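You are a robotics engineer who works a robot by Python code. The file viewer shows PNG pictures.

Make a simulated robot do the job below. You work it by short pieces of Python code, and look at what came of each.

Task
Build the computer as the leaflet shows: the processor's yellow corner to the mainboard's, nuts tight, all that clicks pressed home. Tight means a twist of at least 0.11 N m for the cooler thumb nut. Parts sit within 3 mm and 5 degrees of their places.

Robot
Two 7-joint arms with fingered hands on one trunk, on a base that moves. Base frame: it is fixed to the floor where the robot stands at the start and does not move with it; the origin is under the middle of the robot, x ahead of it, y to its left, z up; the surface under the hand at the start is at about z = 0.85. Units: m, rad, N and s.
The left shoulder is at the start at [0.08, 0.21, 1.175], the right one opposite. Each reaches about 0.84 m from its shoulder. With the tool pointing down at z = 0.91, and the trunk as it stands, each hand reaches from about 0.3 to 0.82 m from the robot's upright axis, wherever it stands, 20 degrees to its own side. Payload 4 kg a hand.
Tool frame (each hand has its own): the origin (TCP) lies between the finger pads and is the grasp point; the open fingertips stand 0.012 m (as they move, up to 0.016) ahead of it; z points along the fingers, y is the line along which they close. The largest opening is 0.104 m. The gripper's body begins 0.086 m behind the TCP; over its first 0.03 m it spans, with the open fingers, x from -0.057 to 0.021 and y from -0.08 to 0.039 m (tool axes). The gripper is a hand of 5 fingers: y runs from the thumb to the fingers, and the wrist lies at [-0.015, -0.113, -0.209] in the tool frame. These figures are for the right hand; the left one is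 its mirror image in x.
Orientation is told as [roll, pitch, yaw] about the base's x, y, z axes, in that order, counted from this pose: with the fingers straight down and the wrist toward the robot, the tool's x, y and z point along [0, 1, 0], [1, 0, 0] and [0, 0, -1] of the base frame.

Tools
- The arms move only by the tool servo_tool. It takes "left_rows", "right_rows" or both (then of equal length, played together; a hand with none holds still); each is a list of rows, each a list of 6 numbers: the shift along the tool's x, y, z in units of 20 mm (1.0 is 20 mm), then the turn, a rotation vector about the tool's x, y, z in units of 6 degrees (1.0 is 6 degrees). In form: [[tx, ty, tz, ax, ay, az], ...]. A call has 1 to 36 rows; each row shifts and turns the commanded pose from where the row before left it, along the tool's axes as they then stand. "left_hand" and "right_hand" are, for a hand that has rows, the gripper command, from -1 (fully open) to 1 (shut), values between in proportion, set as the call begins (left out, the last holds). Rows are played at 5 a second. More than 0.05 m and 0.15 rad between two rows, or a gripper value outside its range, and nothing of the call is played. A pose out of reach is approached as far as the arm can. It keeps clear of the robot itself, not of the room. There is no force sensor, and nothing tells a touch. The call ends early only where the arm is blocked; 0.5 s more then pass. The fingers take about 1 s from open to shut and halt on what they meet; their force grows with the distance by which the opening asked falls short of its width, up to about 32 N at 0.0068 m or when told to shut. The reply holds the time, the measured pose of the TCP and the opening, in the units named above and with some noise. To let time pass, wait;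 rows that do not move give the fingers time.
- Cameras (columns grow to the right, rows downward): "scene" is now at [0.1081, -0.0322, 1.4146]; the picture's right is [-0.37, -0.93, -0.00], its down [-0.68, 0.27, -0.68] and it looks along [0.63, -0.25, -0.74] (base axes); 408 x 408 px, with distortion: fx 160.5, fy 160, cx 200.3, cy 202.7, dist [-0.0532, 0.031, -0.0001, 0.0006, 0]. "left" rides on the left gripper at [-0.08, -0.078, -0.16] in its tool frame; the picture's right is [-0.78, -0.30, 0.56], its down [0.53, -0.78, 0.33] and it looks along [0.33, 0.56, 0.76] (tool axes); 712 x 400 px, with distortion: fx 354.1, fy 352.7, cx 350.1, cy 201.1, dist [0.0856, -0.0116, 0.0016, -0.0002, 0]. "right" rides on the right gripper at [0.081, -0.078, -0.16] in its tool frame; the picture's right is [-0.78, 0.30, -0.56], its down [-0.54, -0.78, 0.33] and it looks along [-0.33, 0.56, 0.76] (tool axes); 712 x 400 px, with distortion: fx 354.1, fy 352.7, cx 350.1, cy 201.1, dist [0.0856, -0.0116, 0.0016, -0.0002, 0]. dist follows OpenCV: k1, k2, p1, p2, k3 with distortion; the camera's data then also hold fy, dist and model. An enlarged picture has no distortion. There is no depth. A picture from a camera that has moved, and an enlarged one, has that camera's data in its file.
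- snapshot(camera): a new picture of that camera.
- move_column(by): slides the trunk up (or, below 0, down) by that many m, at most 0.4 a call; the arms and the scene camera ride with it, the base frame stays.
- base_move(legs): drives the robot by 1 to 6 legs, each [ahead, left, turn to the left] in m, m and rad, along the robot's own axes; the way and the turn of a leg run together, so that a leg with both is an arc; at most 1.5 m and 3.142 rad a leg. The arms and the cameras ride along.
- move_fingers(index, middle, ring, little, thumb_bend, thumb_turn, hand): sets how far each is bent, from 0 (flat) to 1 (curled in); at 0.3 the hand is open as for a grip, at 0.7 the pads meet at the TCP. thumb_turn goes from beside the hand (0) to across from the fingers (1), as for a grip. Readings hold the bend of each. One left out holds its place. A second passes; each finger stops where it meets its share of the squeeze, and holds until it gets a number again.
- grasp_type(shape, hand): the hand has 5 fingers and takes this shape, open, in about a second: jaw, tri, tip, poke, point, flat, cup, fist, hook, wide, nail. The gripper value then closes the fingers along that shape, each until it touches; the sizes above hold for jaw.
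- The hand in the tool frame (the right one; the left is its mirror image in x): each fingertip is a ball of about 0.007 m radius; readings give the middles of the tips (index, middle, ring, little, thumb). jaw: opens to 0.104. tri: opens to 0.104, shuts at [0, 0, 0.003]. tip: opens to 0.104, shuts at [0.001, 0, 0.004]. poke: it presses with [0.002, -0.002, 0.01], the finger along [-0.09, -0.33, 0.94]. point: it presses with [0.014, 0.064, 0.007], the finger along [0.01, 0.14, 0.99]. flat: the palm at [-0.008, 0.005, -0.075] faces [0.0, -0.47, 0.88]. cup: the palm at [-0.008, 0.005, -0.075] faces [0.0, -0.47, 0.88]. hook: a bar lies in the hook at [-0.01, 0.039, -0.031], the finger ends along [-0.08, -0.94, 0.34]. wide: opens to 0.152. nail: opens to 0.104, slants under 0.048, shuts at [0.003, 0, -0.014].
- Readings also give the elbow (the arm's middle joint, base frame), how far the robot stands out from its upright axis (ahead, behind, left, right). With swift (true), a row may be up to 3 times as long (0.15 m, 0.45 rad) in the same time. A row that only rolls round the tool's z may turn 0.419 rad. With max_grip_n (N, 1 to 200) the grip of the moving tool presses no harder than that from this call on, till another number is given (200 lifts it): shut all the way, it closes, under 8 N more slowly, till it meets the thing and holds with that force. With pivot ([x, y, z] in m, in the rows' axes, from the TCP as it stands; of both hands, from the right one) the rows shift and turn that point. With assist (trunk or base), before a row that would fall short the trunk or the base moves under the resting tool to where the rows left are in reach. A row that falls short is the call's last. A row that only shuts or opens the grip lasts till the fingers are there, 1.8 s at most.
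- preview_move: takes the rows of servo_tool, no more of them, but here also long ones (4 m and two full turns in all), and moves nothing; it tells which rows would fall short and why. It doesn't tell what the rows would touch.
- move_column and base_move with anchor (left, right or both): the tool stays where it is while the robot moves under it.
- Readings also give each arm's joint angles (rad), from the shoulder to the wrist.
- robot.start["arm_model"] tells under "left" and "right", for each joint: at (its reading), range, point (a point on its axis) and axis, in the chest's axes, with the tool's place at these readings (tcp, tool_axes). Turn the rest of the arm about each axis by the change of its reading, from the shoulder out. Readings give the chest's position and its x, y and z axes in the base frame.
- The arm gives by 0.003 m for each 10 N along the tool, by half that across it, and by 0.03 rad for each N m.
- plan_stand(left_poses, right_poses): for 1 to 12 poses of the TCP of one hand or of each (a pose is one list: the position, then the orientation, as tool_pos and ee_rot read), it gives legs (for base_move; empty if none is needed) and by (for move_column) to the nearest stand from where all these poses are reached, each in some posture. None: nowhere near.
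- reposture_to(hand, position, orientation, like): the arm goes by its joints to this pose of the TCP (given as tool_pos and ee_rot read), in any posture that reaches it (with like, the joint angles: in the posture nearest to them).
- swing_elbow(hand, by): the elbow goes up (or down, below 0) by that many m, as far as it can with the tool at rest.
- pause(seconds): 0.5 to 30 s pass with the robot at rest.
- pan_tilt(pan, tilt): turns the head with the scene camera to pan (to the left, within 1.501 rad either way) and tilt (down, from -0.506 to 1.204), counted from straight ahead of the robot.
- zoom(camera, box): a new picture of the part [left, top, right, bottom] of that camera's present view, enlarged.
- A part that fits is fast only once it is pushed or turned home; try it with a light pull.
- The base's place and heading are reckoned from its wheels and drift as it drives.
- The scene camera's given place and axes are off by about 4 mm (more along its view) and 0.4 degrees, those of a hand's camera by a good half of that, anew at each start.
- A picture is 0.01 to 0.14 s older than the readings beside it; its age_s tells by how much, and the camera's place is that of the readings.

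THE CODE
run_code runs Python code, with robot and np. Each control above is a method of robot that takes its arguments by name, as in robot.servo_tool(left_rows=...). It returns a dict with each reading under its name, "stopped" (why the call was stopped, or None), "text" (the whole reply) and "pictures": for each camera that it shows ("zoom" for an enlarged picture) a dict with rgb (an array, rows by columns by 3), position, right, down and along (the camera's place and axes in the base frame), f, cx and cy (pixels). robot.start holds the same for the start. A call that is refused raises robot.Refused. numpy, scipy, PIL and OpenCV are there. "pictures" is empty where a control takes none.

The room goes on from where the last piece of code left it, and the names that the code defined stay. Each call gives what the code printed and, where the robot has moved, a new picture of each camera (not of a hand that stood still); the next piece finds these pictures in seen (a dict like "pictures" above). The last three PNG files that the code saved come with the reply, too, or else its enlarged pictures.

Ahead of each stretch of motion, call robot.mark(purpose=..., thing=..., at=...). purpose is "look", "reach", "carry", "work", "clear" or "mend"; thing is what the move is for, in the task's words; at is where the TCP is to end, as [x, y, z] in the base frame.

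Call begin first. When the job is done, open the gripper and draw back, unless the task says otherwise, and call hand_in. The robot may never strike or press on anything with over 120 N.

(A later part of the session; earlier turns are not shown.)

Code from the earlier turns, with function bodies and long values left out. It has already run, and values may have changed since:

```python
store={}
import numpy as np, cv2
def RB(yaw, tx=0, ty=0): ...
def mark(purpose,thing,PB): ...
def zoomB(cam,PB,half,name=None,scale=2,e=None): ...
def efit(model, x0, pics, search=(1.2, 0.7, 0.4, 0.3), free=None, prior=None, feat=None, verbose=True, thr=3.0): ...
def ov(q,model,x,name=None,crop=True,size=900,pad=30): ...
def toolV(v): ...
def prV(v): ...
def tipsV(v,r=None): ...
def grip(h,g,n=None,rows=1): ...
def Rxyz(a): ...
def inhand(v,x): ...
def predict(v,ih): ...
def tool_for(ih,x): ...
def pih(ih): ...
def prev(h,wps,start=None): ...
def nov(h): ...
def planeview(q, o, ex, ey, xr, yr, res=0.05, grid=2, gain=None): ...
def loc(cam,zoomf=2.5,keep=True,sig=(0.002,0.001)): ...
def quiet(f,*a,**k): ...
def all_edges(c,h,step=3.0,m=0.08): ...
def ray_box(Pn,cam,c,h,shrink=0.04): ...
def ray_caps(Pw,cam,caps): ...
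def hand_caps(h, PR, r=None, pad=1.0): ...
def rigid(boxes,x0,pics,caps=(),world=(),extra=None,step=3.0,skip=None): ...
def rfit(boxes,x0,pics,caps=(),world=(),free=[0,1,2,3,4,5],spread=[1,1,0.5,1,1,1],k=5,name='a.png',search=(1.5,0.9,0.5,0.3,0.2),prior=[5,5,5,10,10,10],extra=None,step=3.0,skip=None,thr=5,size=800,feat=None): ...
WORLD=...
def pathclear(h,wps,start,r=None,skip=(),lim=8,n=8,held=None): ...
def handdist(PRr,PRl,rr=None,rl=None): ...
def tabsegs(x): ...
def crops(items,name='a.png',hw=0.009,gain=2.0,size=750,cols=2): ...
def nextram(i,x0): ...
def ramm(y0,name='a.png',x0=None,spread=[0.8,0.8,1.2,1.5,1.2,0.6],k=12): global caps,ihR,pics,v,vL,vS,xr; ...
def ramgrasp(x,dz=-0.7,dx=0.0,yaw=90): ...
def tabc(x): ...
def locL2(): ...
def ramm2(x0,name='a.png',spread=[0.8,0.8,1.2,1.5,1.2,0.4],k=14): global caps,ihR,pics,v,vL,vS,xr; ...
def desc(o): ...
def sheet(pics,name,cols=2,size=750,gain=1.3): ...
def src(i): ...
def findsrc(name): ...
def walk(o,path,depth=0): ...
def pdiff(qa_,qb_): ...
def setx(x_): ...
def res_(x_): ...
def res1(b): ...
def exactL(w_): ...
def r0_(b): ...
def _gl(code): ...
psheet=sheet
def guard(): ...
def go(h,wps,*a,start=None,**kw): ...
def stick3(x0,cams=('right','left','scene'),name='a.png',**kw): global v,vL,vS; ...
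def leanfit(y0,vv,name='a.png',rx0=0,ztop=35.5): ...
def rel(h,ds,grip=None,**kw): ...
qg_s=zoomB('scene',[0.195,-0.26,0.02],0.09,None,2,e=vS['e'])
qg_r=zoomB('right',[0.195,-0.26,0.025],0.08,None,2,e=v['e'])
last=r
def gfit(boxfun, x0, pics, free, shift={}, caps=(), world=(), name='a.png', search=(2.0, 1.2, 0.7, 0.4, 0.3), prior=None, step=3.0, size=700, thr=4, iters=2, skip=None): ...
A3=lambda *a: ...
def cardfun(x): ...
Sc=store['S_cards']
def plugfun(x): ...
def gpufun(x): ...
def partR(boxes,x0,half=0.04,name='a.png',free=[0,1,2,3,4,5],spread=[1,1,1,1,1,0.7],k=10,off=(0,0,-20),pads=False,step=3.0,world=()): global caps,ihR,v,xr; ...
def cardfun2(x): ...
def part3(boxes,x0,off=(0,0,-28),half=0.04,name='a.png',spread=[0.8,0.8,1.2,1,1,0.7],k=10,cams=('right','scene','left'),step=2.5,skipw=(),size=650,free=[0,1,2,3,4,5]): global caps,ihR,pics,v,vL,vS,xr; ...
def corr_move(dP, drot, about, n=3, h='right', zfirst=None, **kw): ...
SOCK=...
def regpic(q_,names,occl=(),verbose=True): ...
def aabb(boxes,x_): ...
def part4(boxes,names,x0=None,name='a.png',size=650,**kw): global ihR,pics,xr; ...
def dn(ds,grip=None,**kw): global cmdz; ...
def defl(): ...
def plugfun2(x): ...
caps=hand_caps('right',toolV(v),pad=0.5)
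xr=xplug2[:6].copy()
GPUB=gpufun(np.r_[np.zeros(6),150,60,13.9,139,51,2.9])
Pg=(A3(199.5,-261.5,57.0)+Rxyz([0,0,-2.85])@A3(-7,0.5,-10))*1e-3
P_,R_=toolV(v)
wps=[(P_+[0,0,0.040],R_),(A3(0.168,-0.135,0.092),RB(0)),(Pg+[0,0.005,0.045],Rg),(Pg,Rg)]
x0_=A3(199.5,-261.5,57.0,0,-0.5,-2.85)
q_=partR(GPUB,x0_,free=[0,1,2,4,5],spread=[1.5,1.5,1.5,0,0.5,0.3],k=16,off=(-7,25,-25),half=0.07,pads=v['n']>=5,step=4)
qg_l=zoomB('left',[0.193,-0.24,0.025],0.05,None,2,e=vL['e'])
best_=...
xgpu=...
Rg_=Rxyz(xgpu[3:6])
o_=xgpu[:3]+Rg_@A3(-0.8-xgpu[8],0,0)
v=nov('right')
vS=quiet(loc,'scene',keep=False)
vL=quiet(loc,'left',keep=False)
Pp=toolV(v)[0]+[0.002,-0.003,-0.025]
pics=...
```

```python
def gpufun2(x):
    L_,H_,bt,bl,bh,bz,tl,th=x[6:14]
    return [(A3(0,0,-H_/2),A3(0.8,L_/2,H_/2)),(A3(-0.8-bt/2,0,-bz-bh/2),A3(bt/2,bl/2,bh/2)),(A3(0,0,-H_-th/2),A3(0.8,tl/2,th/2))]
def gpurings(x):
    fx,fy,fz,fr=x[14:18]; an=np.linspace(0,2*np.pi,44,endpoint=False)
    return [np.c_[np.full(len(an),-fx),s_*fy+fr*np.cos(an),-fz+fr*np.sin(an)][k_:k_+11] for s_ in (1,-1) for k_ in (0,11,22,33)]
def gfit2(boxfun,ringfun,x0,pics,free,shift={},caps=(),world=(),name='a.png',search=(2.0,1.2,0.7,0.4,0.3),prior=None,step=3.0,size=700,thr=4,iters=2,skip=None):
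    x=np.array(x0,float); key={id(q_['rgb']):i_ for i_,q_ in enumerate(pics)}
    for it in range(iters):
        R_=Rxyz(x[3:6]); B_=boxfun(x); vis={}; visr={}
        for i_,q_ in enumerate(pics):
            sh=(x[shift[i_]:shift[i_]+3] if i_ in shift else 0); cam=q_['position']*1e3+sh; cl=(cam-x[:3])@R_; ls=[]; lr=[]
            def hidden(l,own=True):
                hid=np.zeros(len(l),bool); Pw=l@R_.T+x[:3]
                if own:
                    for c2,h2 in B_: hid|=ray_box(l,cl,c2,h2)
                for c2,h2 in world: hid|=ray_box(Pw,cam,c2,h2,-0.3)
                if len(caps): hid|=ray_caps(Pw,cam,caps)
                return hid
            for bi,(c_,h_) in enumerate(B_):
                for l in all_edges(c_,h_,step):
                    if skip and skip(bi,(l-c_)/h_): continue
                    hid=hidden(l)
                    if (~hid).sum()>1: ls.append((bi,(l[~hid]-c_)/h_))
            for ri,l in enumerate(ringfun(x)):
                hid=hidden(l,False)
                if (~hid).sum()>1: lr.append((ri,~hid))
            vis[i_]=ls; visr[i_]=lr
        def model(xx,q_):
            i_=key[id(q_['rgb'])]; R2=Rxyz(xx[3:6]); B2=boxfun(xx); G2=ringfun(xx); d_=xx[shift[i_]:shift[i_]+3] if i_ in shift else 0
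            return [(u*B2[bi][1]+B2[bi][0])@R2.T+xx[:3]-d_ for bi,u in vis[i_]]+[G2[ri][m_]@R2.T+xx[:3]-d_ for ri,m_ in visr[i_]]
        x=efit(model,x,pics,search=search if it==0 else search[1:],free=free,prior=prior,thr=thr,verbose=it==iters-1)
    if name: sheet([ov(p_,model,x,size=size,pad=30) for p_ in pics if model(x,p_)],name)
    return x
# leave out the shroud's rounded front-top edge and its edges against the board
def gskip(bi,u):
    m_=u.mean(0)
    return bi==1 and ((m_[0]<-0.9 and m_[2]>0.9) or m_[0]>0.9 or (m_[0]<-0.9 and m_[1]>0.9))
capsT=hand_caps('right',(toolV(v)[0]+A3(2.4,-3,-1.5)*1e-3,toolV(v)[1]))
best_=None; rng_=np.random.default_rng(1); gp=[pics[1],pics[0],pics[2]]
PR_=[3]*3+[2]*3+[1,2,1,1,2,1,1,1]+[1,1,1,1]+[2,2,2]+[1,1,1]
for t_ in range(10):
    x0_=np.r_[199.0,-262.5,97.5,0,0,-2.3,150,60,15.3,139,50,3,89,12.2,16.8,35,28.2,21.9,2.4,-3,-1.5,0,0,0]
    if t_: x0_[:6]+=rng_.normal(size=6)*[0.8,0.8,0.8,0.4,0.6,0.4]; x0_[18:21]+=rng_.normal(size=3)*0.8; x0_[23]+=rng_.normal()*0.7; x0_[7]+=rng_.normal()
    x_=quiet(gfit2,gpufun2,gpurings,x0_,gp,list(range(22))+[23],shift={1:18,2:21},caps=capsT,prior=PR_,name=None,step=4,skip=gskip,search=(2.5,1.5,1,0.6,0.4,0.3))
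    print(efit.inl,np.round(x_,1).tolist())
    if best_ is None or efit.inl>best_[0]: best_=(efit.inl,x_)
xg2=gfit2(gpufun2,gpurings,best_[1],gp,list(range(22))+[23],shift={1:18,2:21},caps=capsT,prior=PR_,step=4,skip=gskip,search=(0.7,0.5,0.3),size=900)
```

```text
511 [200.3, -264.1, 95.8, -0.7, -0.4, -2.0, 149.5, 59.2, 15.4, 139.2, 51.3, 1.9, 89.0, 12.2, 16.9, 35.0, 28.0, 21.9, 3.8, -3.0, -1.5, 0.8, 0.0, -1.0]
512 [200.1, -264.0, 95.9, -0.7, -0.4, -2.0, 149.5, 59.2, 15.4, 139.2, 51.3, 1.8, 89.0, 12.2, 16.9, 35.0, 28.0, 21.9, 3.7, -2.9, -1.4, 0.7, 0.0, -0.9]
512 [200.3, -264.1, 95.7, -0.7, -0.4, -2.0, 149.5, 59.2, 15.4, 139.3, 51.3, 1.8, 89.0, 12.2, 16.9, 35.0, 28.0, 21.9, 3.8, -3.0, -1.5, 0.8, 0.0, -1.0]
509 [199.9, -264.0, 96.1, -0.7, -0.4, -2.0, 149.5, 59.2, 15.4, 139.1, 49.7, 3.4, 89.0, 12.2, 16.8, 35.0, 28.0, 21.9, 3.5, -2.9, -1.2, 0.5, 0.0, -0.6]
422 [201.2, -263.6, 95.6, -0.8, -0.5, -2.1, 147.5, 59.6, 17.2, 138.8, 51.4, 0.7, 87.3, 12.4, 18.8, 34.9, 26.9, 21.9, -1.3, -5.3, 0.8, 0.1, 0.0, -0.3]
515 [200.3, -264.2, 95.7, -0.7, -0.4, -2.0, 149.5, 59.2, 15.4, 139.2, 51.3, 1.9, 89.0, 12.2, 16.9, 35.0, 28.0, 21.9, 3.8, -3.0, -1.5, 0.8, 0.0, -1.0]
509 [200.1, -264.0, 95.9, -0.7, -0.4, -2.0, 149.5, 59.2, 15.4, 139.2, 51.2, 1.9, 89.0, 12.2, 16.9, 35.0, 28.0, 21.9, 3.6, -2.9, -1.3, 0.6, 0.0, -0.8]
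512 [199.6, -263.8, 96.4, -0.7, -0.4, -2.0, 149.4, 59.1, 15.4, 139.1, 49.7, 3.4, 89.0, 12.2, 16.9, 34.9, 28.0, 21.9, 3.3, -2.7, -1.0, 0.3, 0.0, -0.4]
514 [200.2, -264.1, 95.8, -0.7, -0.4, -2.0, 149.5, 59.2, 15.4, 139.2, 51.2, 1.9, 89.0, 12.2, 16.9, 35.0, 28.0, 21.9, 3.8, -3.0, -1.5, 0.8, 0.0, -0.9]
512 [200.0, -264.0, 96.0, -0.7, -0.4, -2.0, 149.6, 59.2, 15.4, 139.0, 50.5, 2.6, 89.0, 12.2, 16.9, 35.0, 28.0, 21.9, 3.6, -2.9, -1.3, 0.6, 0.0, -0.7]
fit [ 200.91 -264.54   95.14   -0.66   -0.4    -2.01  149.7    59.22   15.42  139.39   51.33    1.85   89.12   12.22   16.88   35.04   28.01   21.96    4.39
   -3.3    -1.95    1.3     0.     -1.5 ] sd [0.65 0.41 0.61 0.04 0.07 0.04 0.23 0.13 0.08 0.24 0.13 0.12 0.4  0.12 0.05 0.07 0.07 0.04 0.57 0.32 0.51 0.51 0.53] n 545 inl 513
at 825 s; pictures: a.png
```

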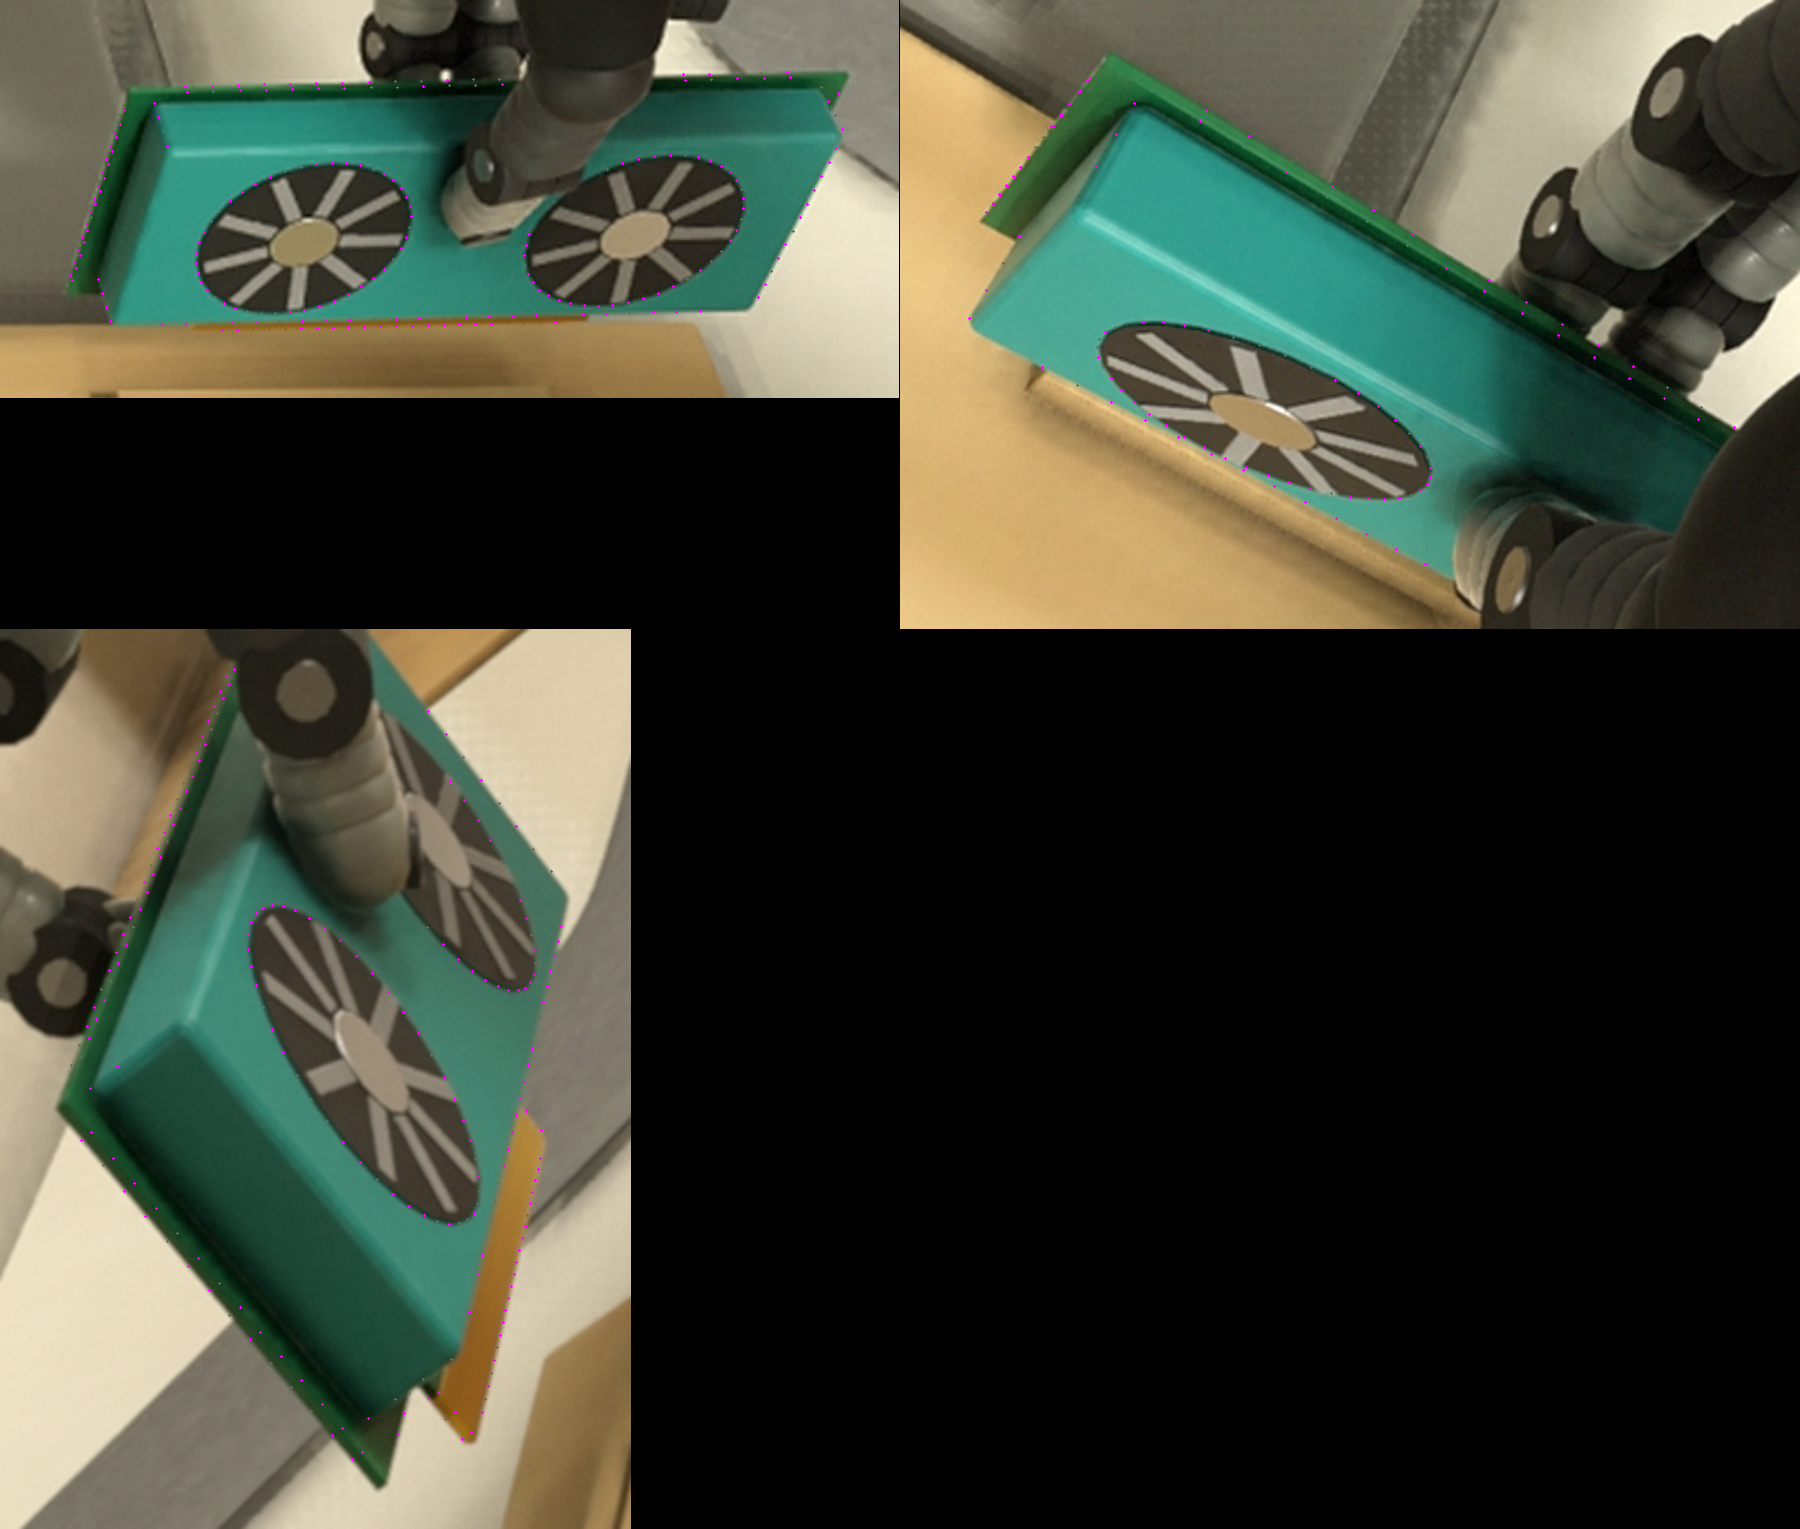

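```python
GPUB=gpufun2(xg2); GH=xg2[7]+xg2[13]; GR=gpurings(xg2)
ihR=inhand(v,np.r_[xg2[:3]-xg2[18:21],xg2[3:6]]); pih(ihR)
WORLD.pop('gpu',None); WORLD['gpuh']=(A3(199.5,-261.5,-10.5),A3(7.3,50,5.5),-2.85)
Pt_,Rt_=tool_for(ihR,A3(123.9,29.9,17.5+GH,0,0,0)); print(Pt_*1e3)
P_,R_=toolV(v); st_=(P_+A3(3.3,-4.0,-1.2)*1e-3,R_)
wps=[(A3(0.150,-0.20,0.106),RB(-2)),(A3(0.118,-0.09,0.104),Rt_),(Pt_+[0,-0.002,0.022],Rt_),(Pt_,Rt_)]
pathclear('right',wps,st_,lim=25,held=(ihR,GPUB),n=12); print(prev('right',wps,st_)); print(handdist((Pt_,Rt_),toolV(vL)))
print('left tips',np.round(tipsV(vL)))
```

```text
in hand mm [ -2.26   6.93 -11.17] rot [-0.9  -0.5   0.55]
[116.8934  32.3992  77.8638]
    (np.float64(13.7), 'held:plugS', [133.0, -140.0, 105.0])
    (np.float64(6.5), 'held:slot1', [117.0, 32.0, 78.0])
    (np.float64(22.5), 'held:hs2', [117.0, 32.0, 78.0])
    (np.float64(22.5), 'held:hs1', [117.0, 32.0, 78.0])
    (np.float64(17.5), 'held:board', [117.0, 32.0, 78.0])
    (21.5, 'cardS:idx_tip', [117.0, 32.0, 78.0])
every row is in reach
(np.float64(116.9), 20, 5)
left tips [[ 85. 212. 114.]
 [102. 215. 115.]
 [106. 285. 148.]
 [117. 291. 155.]
 [ 80. 287.  82.]]
at 825 s; pictures: scene
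```

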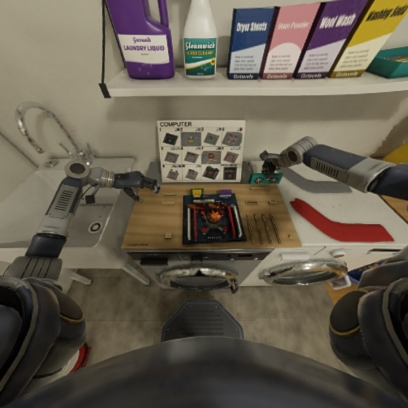

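```python
Pt_=Pt_+A3(-0.5,-2.0,0)*1e-3
wps=[(A3(0.148,-0.205,0.108),RB(-2)),(A3(0.117,-0.10,0.106),Rt_),(Pt_+[0,-0.002,0.022],Rt_),(Pt_,Rt_)]
mark('carry','graphics card',Pt_)
r=go('right',wps,start=st_,blend=0.02,v=0.026)
def gpumeas(x0=None,name='a.png',spread=[0.8,0.8,1,0.5,0.7,0.5],k=8,reg=True):
    global v,vS,vL,xr,ihR,caps,pics
    guard(); v=quiet(loc,'right',keep=False); prV(v); vS=quiet(loc,'scene',keep=False); vL=quiet(loc,'left',keep=False)
    x0=np.array(predict(v,ihR) if x0 is None else x0,float); print('pads',v['n'],vS['n'],vL['n'])
    c_=x0[:3]+[-8,0,-42]
    pics=[zoomB('right',(c_+[0,25,0])*1e-3,0.06,None,2,e=v['e']),zoomB('scene',c_*1e-3,0.08,None,2,e=vS['e']),zoomB('left',(c_+[0,10,0])*1e-3,0.06,None,2,e=vL['e'])]
    caps=hand_caps('right',toolV(v))+hand_caps('left',toolV(vL))
    wl_=[(b[0],b[1]*([0.85,0.85,1] if len(b)>3 else 1)) for k_,b in WORLD.items() if k_ not in('board','leaflet') and (abs(b[2])<10)]
    if reg: pics=[regpic(q_,['slot1'],aabb(GPUB,x0)+[(WORLD[k_][0],WORLD[k_][1]) for k_ in('hs1','hs2')]) if q_['cam']!='right' else q_ for q_ in pics]
    def sk(l):
        c2,h2=GPUB[1]; u=(l-c2)/h2
        return np.all(np.abs(u)<1.001) and np.sum(np.abs(np.abs(u).min(0)-1)<1e-6)>=2 and gskip(1,u)
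    xr=rfit(GPUB,x0,pics,caps,wl_,spread=spread,k=k,name=name,step=4,size=800,extra=lambda cl:GR,skip=sk); ihR=inhand(v,xr); pih(ihR)
    c_,h_=GPUB[-1]; tb_=lambda s_:xr[:3]+Rxyz(xr[3:6])@(c_+A3(0,s_*h_[1],-h_[2]))
    print('tab -y',np.round(tb_(-1),2),'mid',np.round(tb_(0),2),'+y',np.round(tb_(1),2)); return tb_(0)
tb=gpumeas(spread=[1.2,1.2,1.5,0.7,1,0.7],k=14)
crops([('scene',vS,A3(124,70,13)),('left',vL,A3(124,68,13)),('scene',vS,A3(124,-10,13)),('left',vL,A3(124,-5,13))],'b.png',0.02,1.4)
```

```text
t 828.1 stopped None right w 0.0115 q [0.237, 1.662, -1.885, 1.471, 1.033, -1.079, 1.433] elbowB [-0.1   -0.251  0.383]
right B mm [117.54  35.67  78.24] rpy [ 0.61  0.5  -0.83]
right by pads: B mm [118.19  33.56  79.18] rpy [ 0.59  0.46 -0.85]
pads 10 25 0
  reg scene [0.08 0.12] inl 91 of 90
  reg left [ 0.62 -0.06] inl 33 of 77
fit [125.43  31.05  89.84  -0.17   0.41  -0.22] sd [0.07 0.04 0.08 0.07 0.06 0.06] inl 342 of 494
in hand mm [ -2.3    7.2  -10.74] rot [-0.77 -0.05  0.63]
tab -y [124.76 -13.73  18.54] mid [124.93  30.83  18.4 ] +y [125.1   75.39  18.27]
at 828 s; pictures: scene, right, a.png, b.png
```

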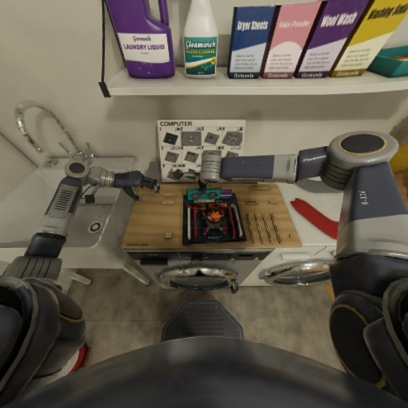

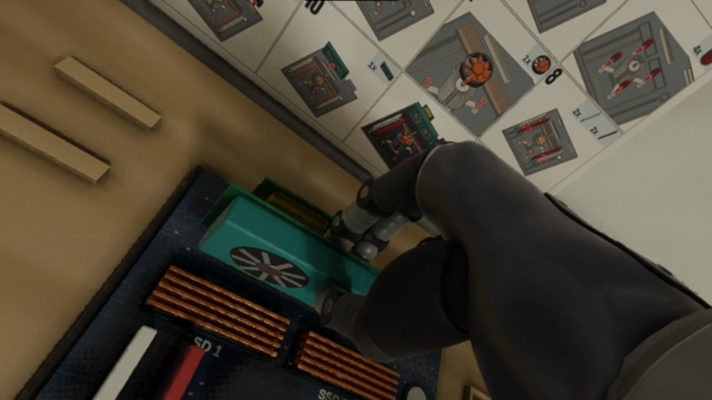

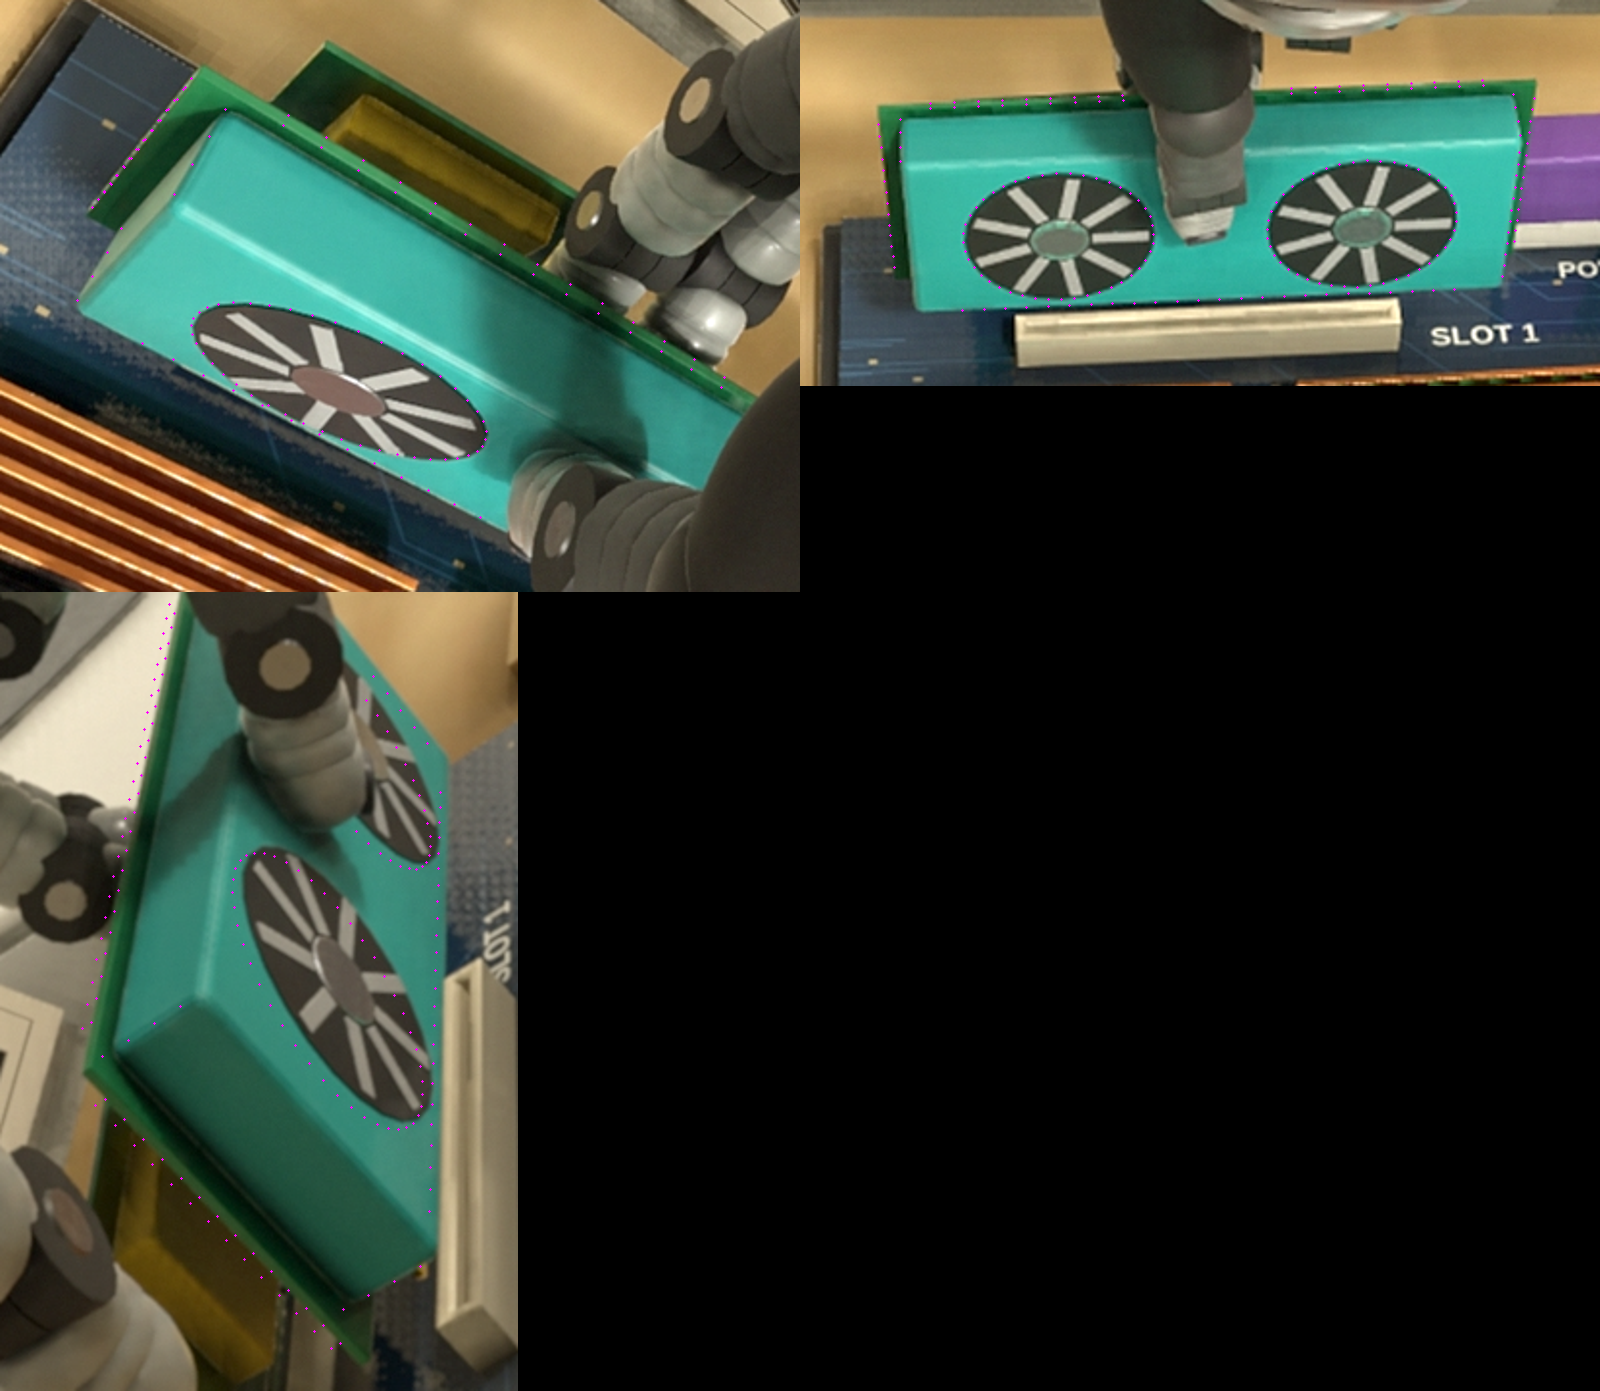

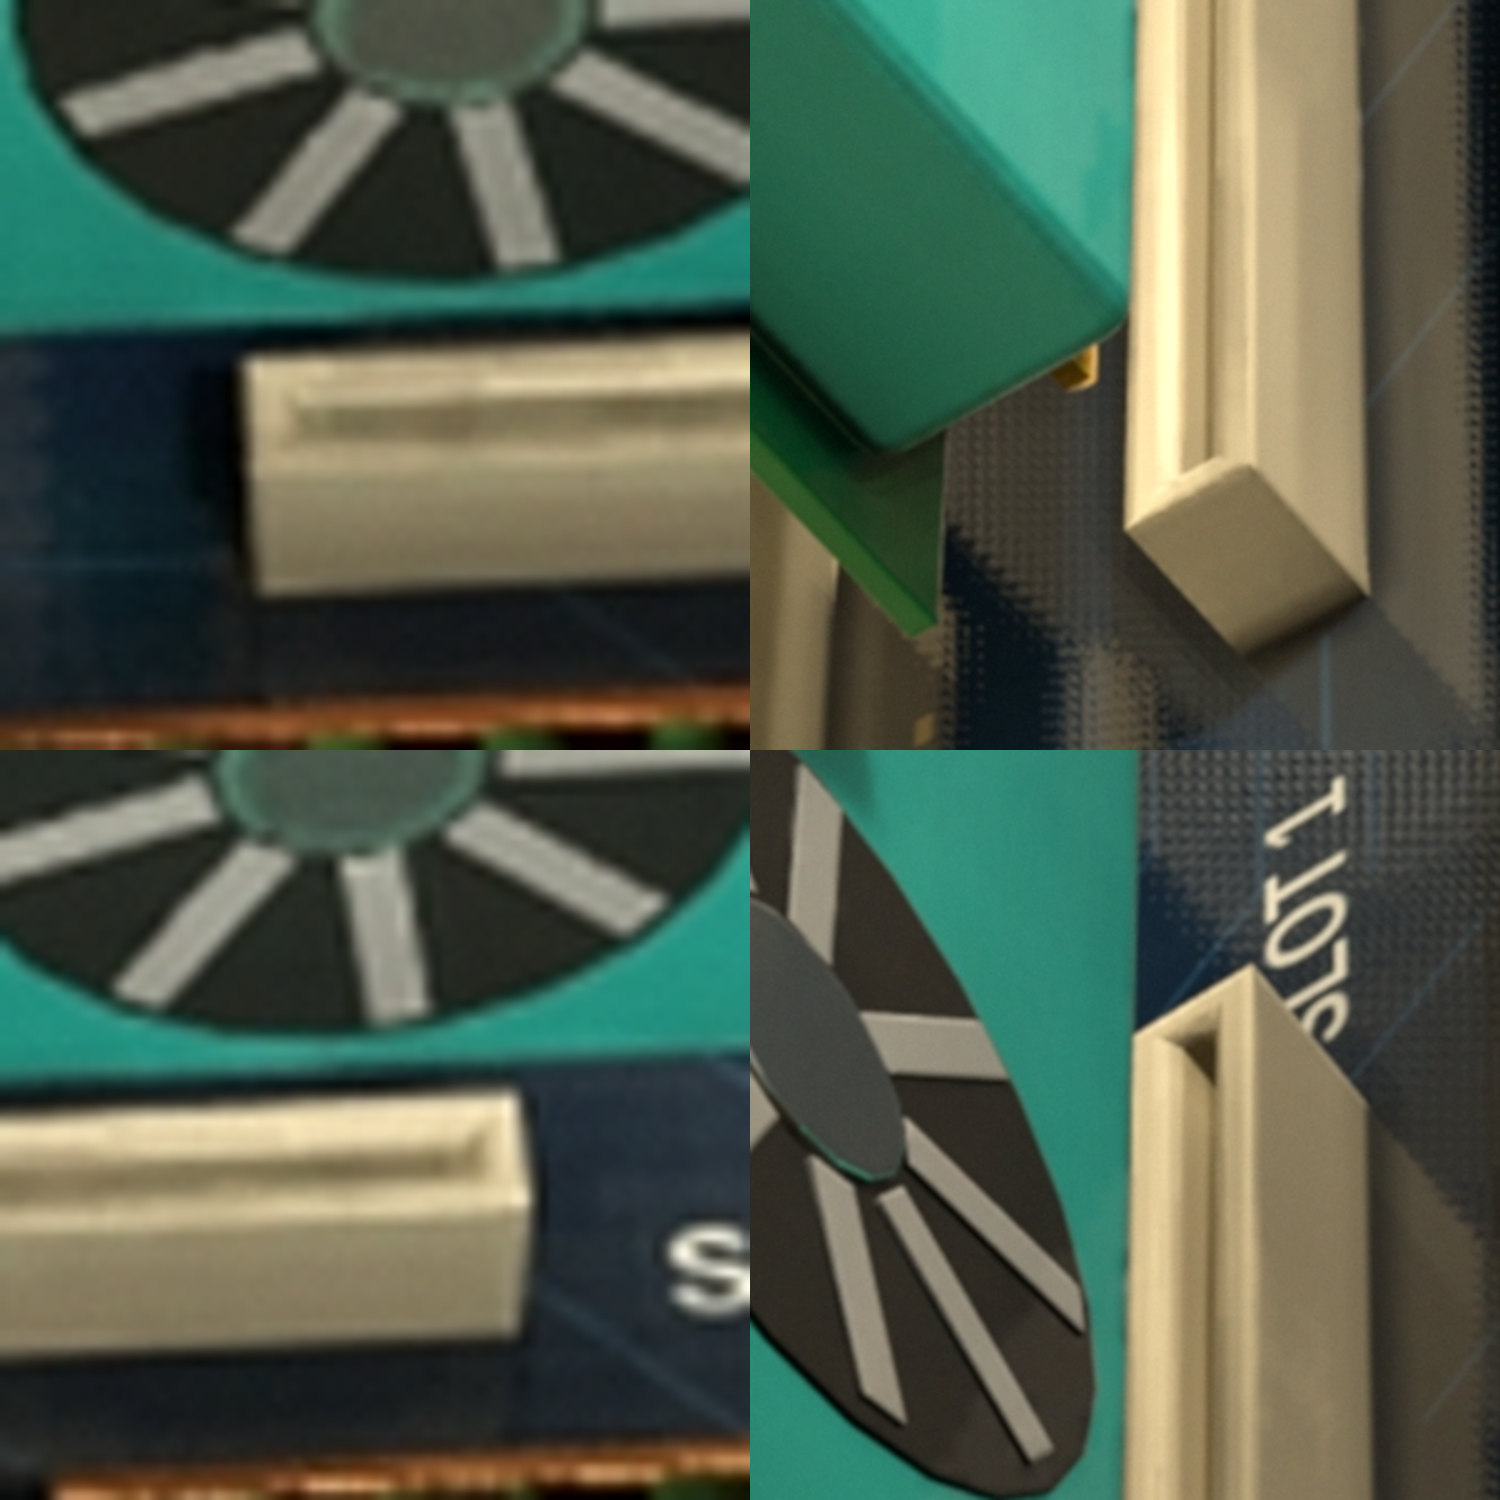

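```python
def regpic(q_,names,occl=(),verbose=True):
    bx=[(np.array(SOCK[n_][0],float),np.array(SOCK[n_][1],float)) for n_ in names]
    mod=rigid(bx,np.zeros(6),[q_],caps,occl,step=2.0)
    if not mod(np.zeros(6),q_): return q_
    d_=bx[0][0]-q_['position']*1e3; d_/=np.linalg.norm(d_); e1=np.cross(d_,[0,0,1.]); e1/=np.linalg.norm(e1); e2=np.cross(d_,e1)
    m2=lambda x_,qq: mod(np.r_[x_[0]*e1+x_[1]*e2,0,0,0],qq)
    best_=None; g_=np.arange(-3,3.1,1.0) if q_['cam']=='left' else [-0.5,0,0.5]
    for x0_ in sorted([(a_,b_) for a_ in g_ for b_ in g_],key=np.linalg.norm):
        x_=efit(m2,x0_,[q_],search=(0.8,0.5,0.3),prior=[3,3],verbose=False,thr=6)
        if best_ is None or efit.inl>best_[0]+1: best_=(efit.inl,x_)
    x_=best_[1]; q2=dict(q_); q2['position']=q_['position']-(x_[0]*e1+x_[1]*e2)*1e-3
    if verbose: print('  reg',q_['cam'],np.round(x_,2),'inl',best_[0],'of',sum(len(l) for l in m2(x_,q_)))
    return q2
tb=gpumeas(xr)
```

```text
right by pads: B mm [118.19  33.56  79.18] rpy [ 0.59  0.47 -0.85]
pads 10 26 0
  reg scene [0.07 0.12] inl 92 of 90
  reg left [2.11 0.46] inl 70 of 76
fit [125.36  31.11  90.08  -0.21   0.39  -0.24] sd [0.04 0.03 0.05 0.05 0.05 0.03] inl 445 of 495
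in hand mm [ -2.23   7.11 -10.98] rot [-0.81 -0.07  0.61]
tab -y [124.68 -13.71  18.81] mid [124.86  30.84  18.64] +y [125.05  75.4   18.48]
at 828 s; pictures: a.png
```

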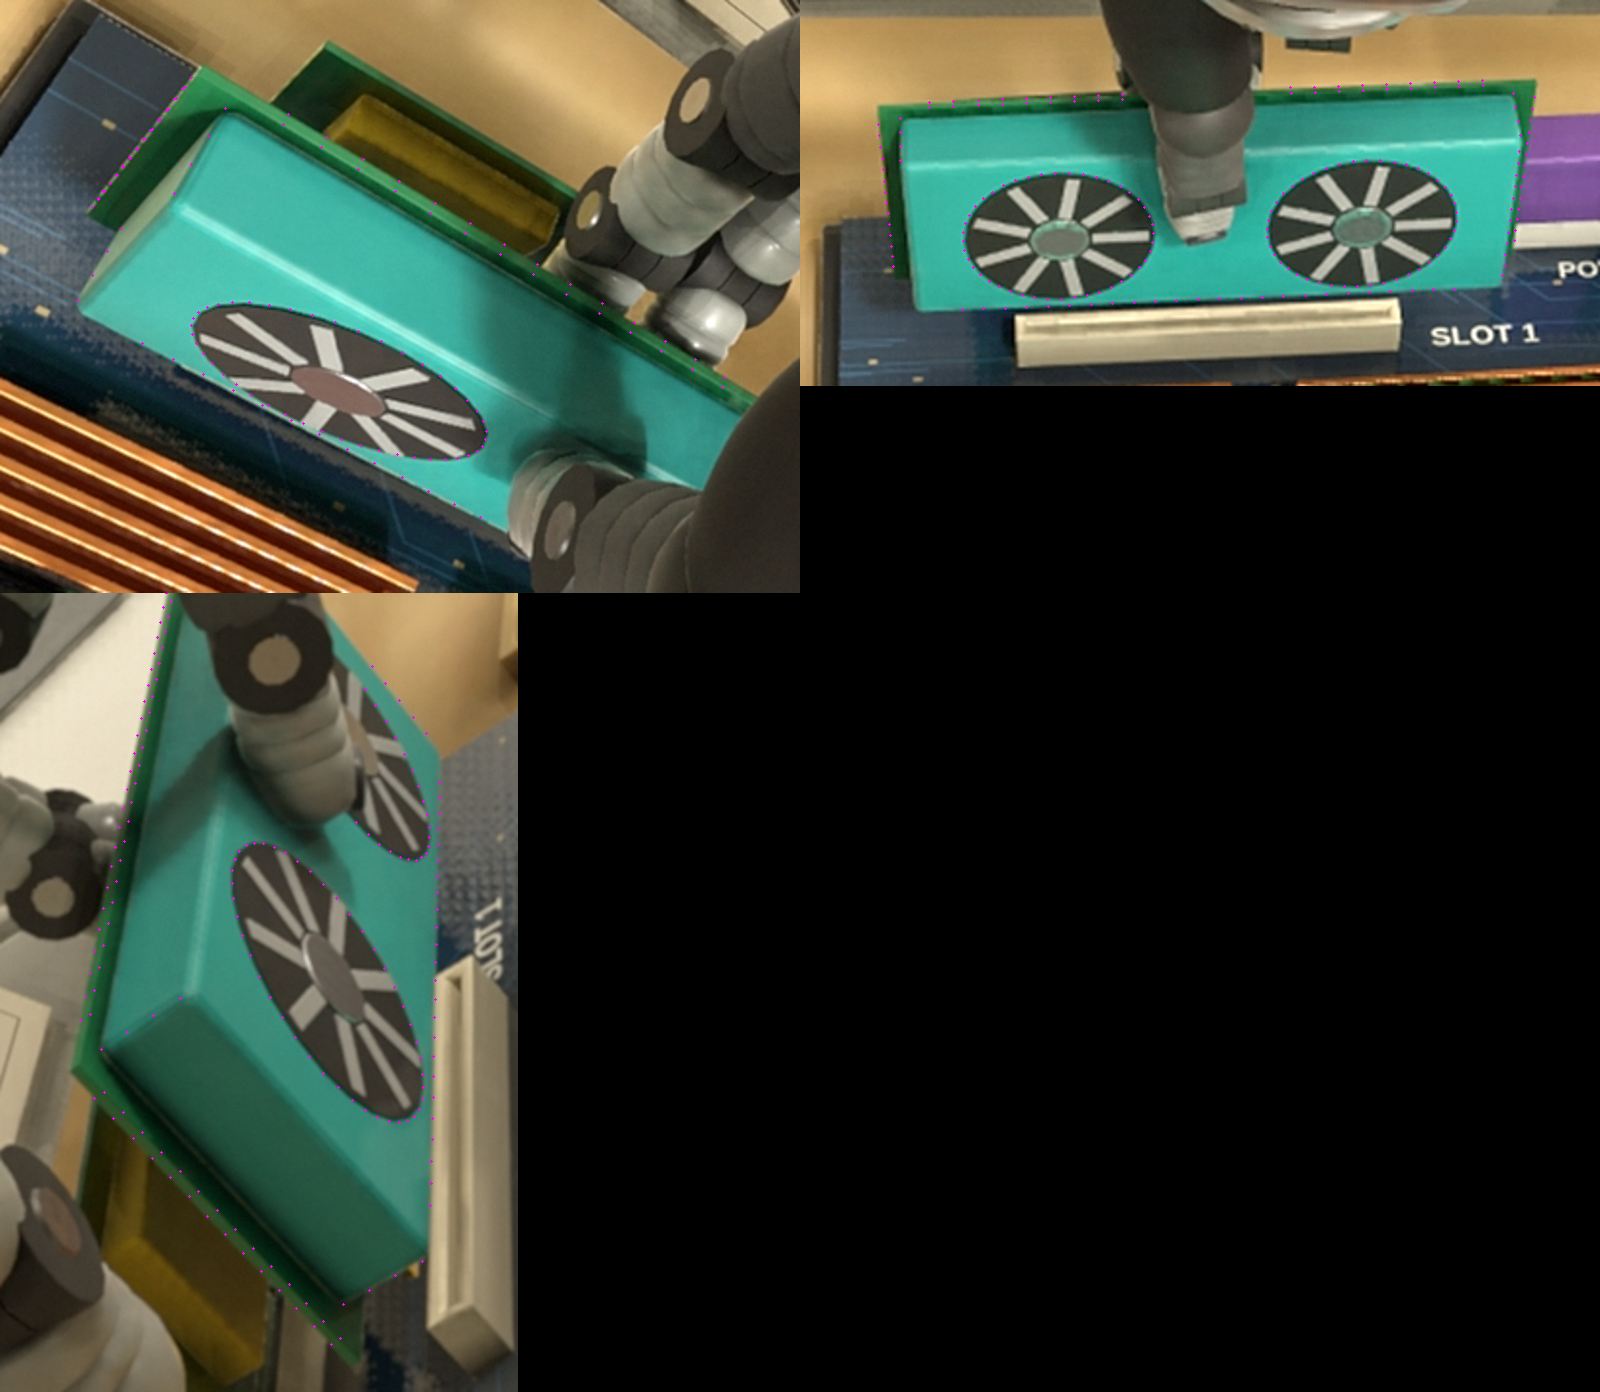

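```python
LREF={k_:np.array(pics[2][k_]) for k_ in('position','right','down','along')}
_regpic=regpic
def regpic(q_,names,occl=(),verbose=True):
    if q_['cam']=='left' and np.linalg.norm(q_['along']-LREF['along'])<0.02:
        q_=dict(q_); q_.update(LREF); q_['cam']='left '; q2=dict(_regpic(q_,names,occl,verbose)); q2['cam']='left'; return q2
    return _regpic(q_,names,occl,verbose)
mark('carry','graphics card',toolV(v)[0]+(A3(123.9,29.9,12.4)-tb)*1e-3)
r=corr_move(A3(123.8,29.7,12.4)-tb,-xr[3:6],tb,n=3)
tb=gpumeas()
crops([('scene',vS,A3(124,70,13)),('left',vL,A3(124,68,13))],'b.png',0.02,1.4)
```

```text
t 828.9 stopped None right w 0.0115 q [0.25, 1.646, -1.892, 1.482, 1.007, -1.063, 1.445] elbowB [-0.098 -0.251  0.378]
right B mm [113.97  34.65  72.7 ] rpy [ 1.04  0.45 -0.46]
right by pads: B mm [116.99  31.83  72.25] rpy [ 1.05  0.17 -0.51]
pads 10 25 3
  reg scene [ 0.08 -0.08] inl 38 of 58
  reg left  [-0.35  0.16] inl 41 of 46
fit [124.01  29.48  83.45   0.21  -0.09   0.14] sd [0.04 0.03 0.05 0.05 0.05 0.03] inl 448 of 494
in hand mm [ -2.09   7.01 -11.26] rot [-0.84 -0.25  0.65]
tab -y [124.23 -14.82  11.84] mid [124.12  29.74  12.01] +y [124.02  74.3   12.17]
at 829 s; pictures: scene, right, a.png, b.png
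```

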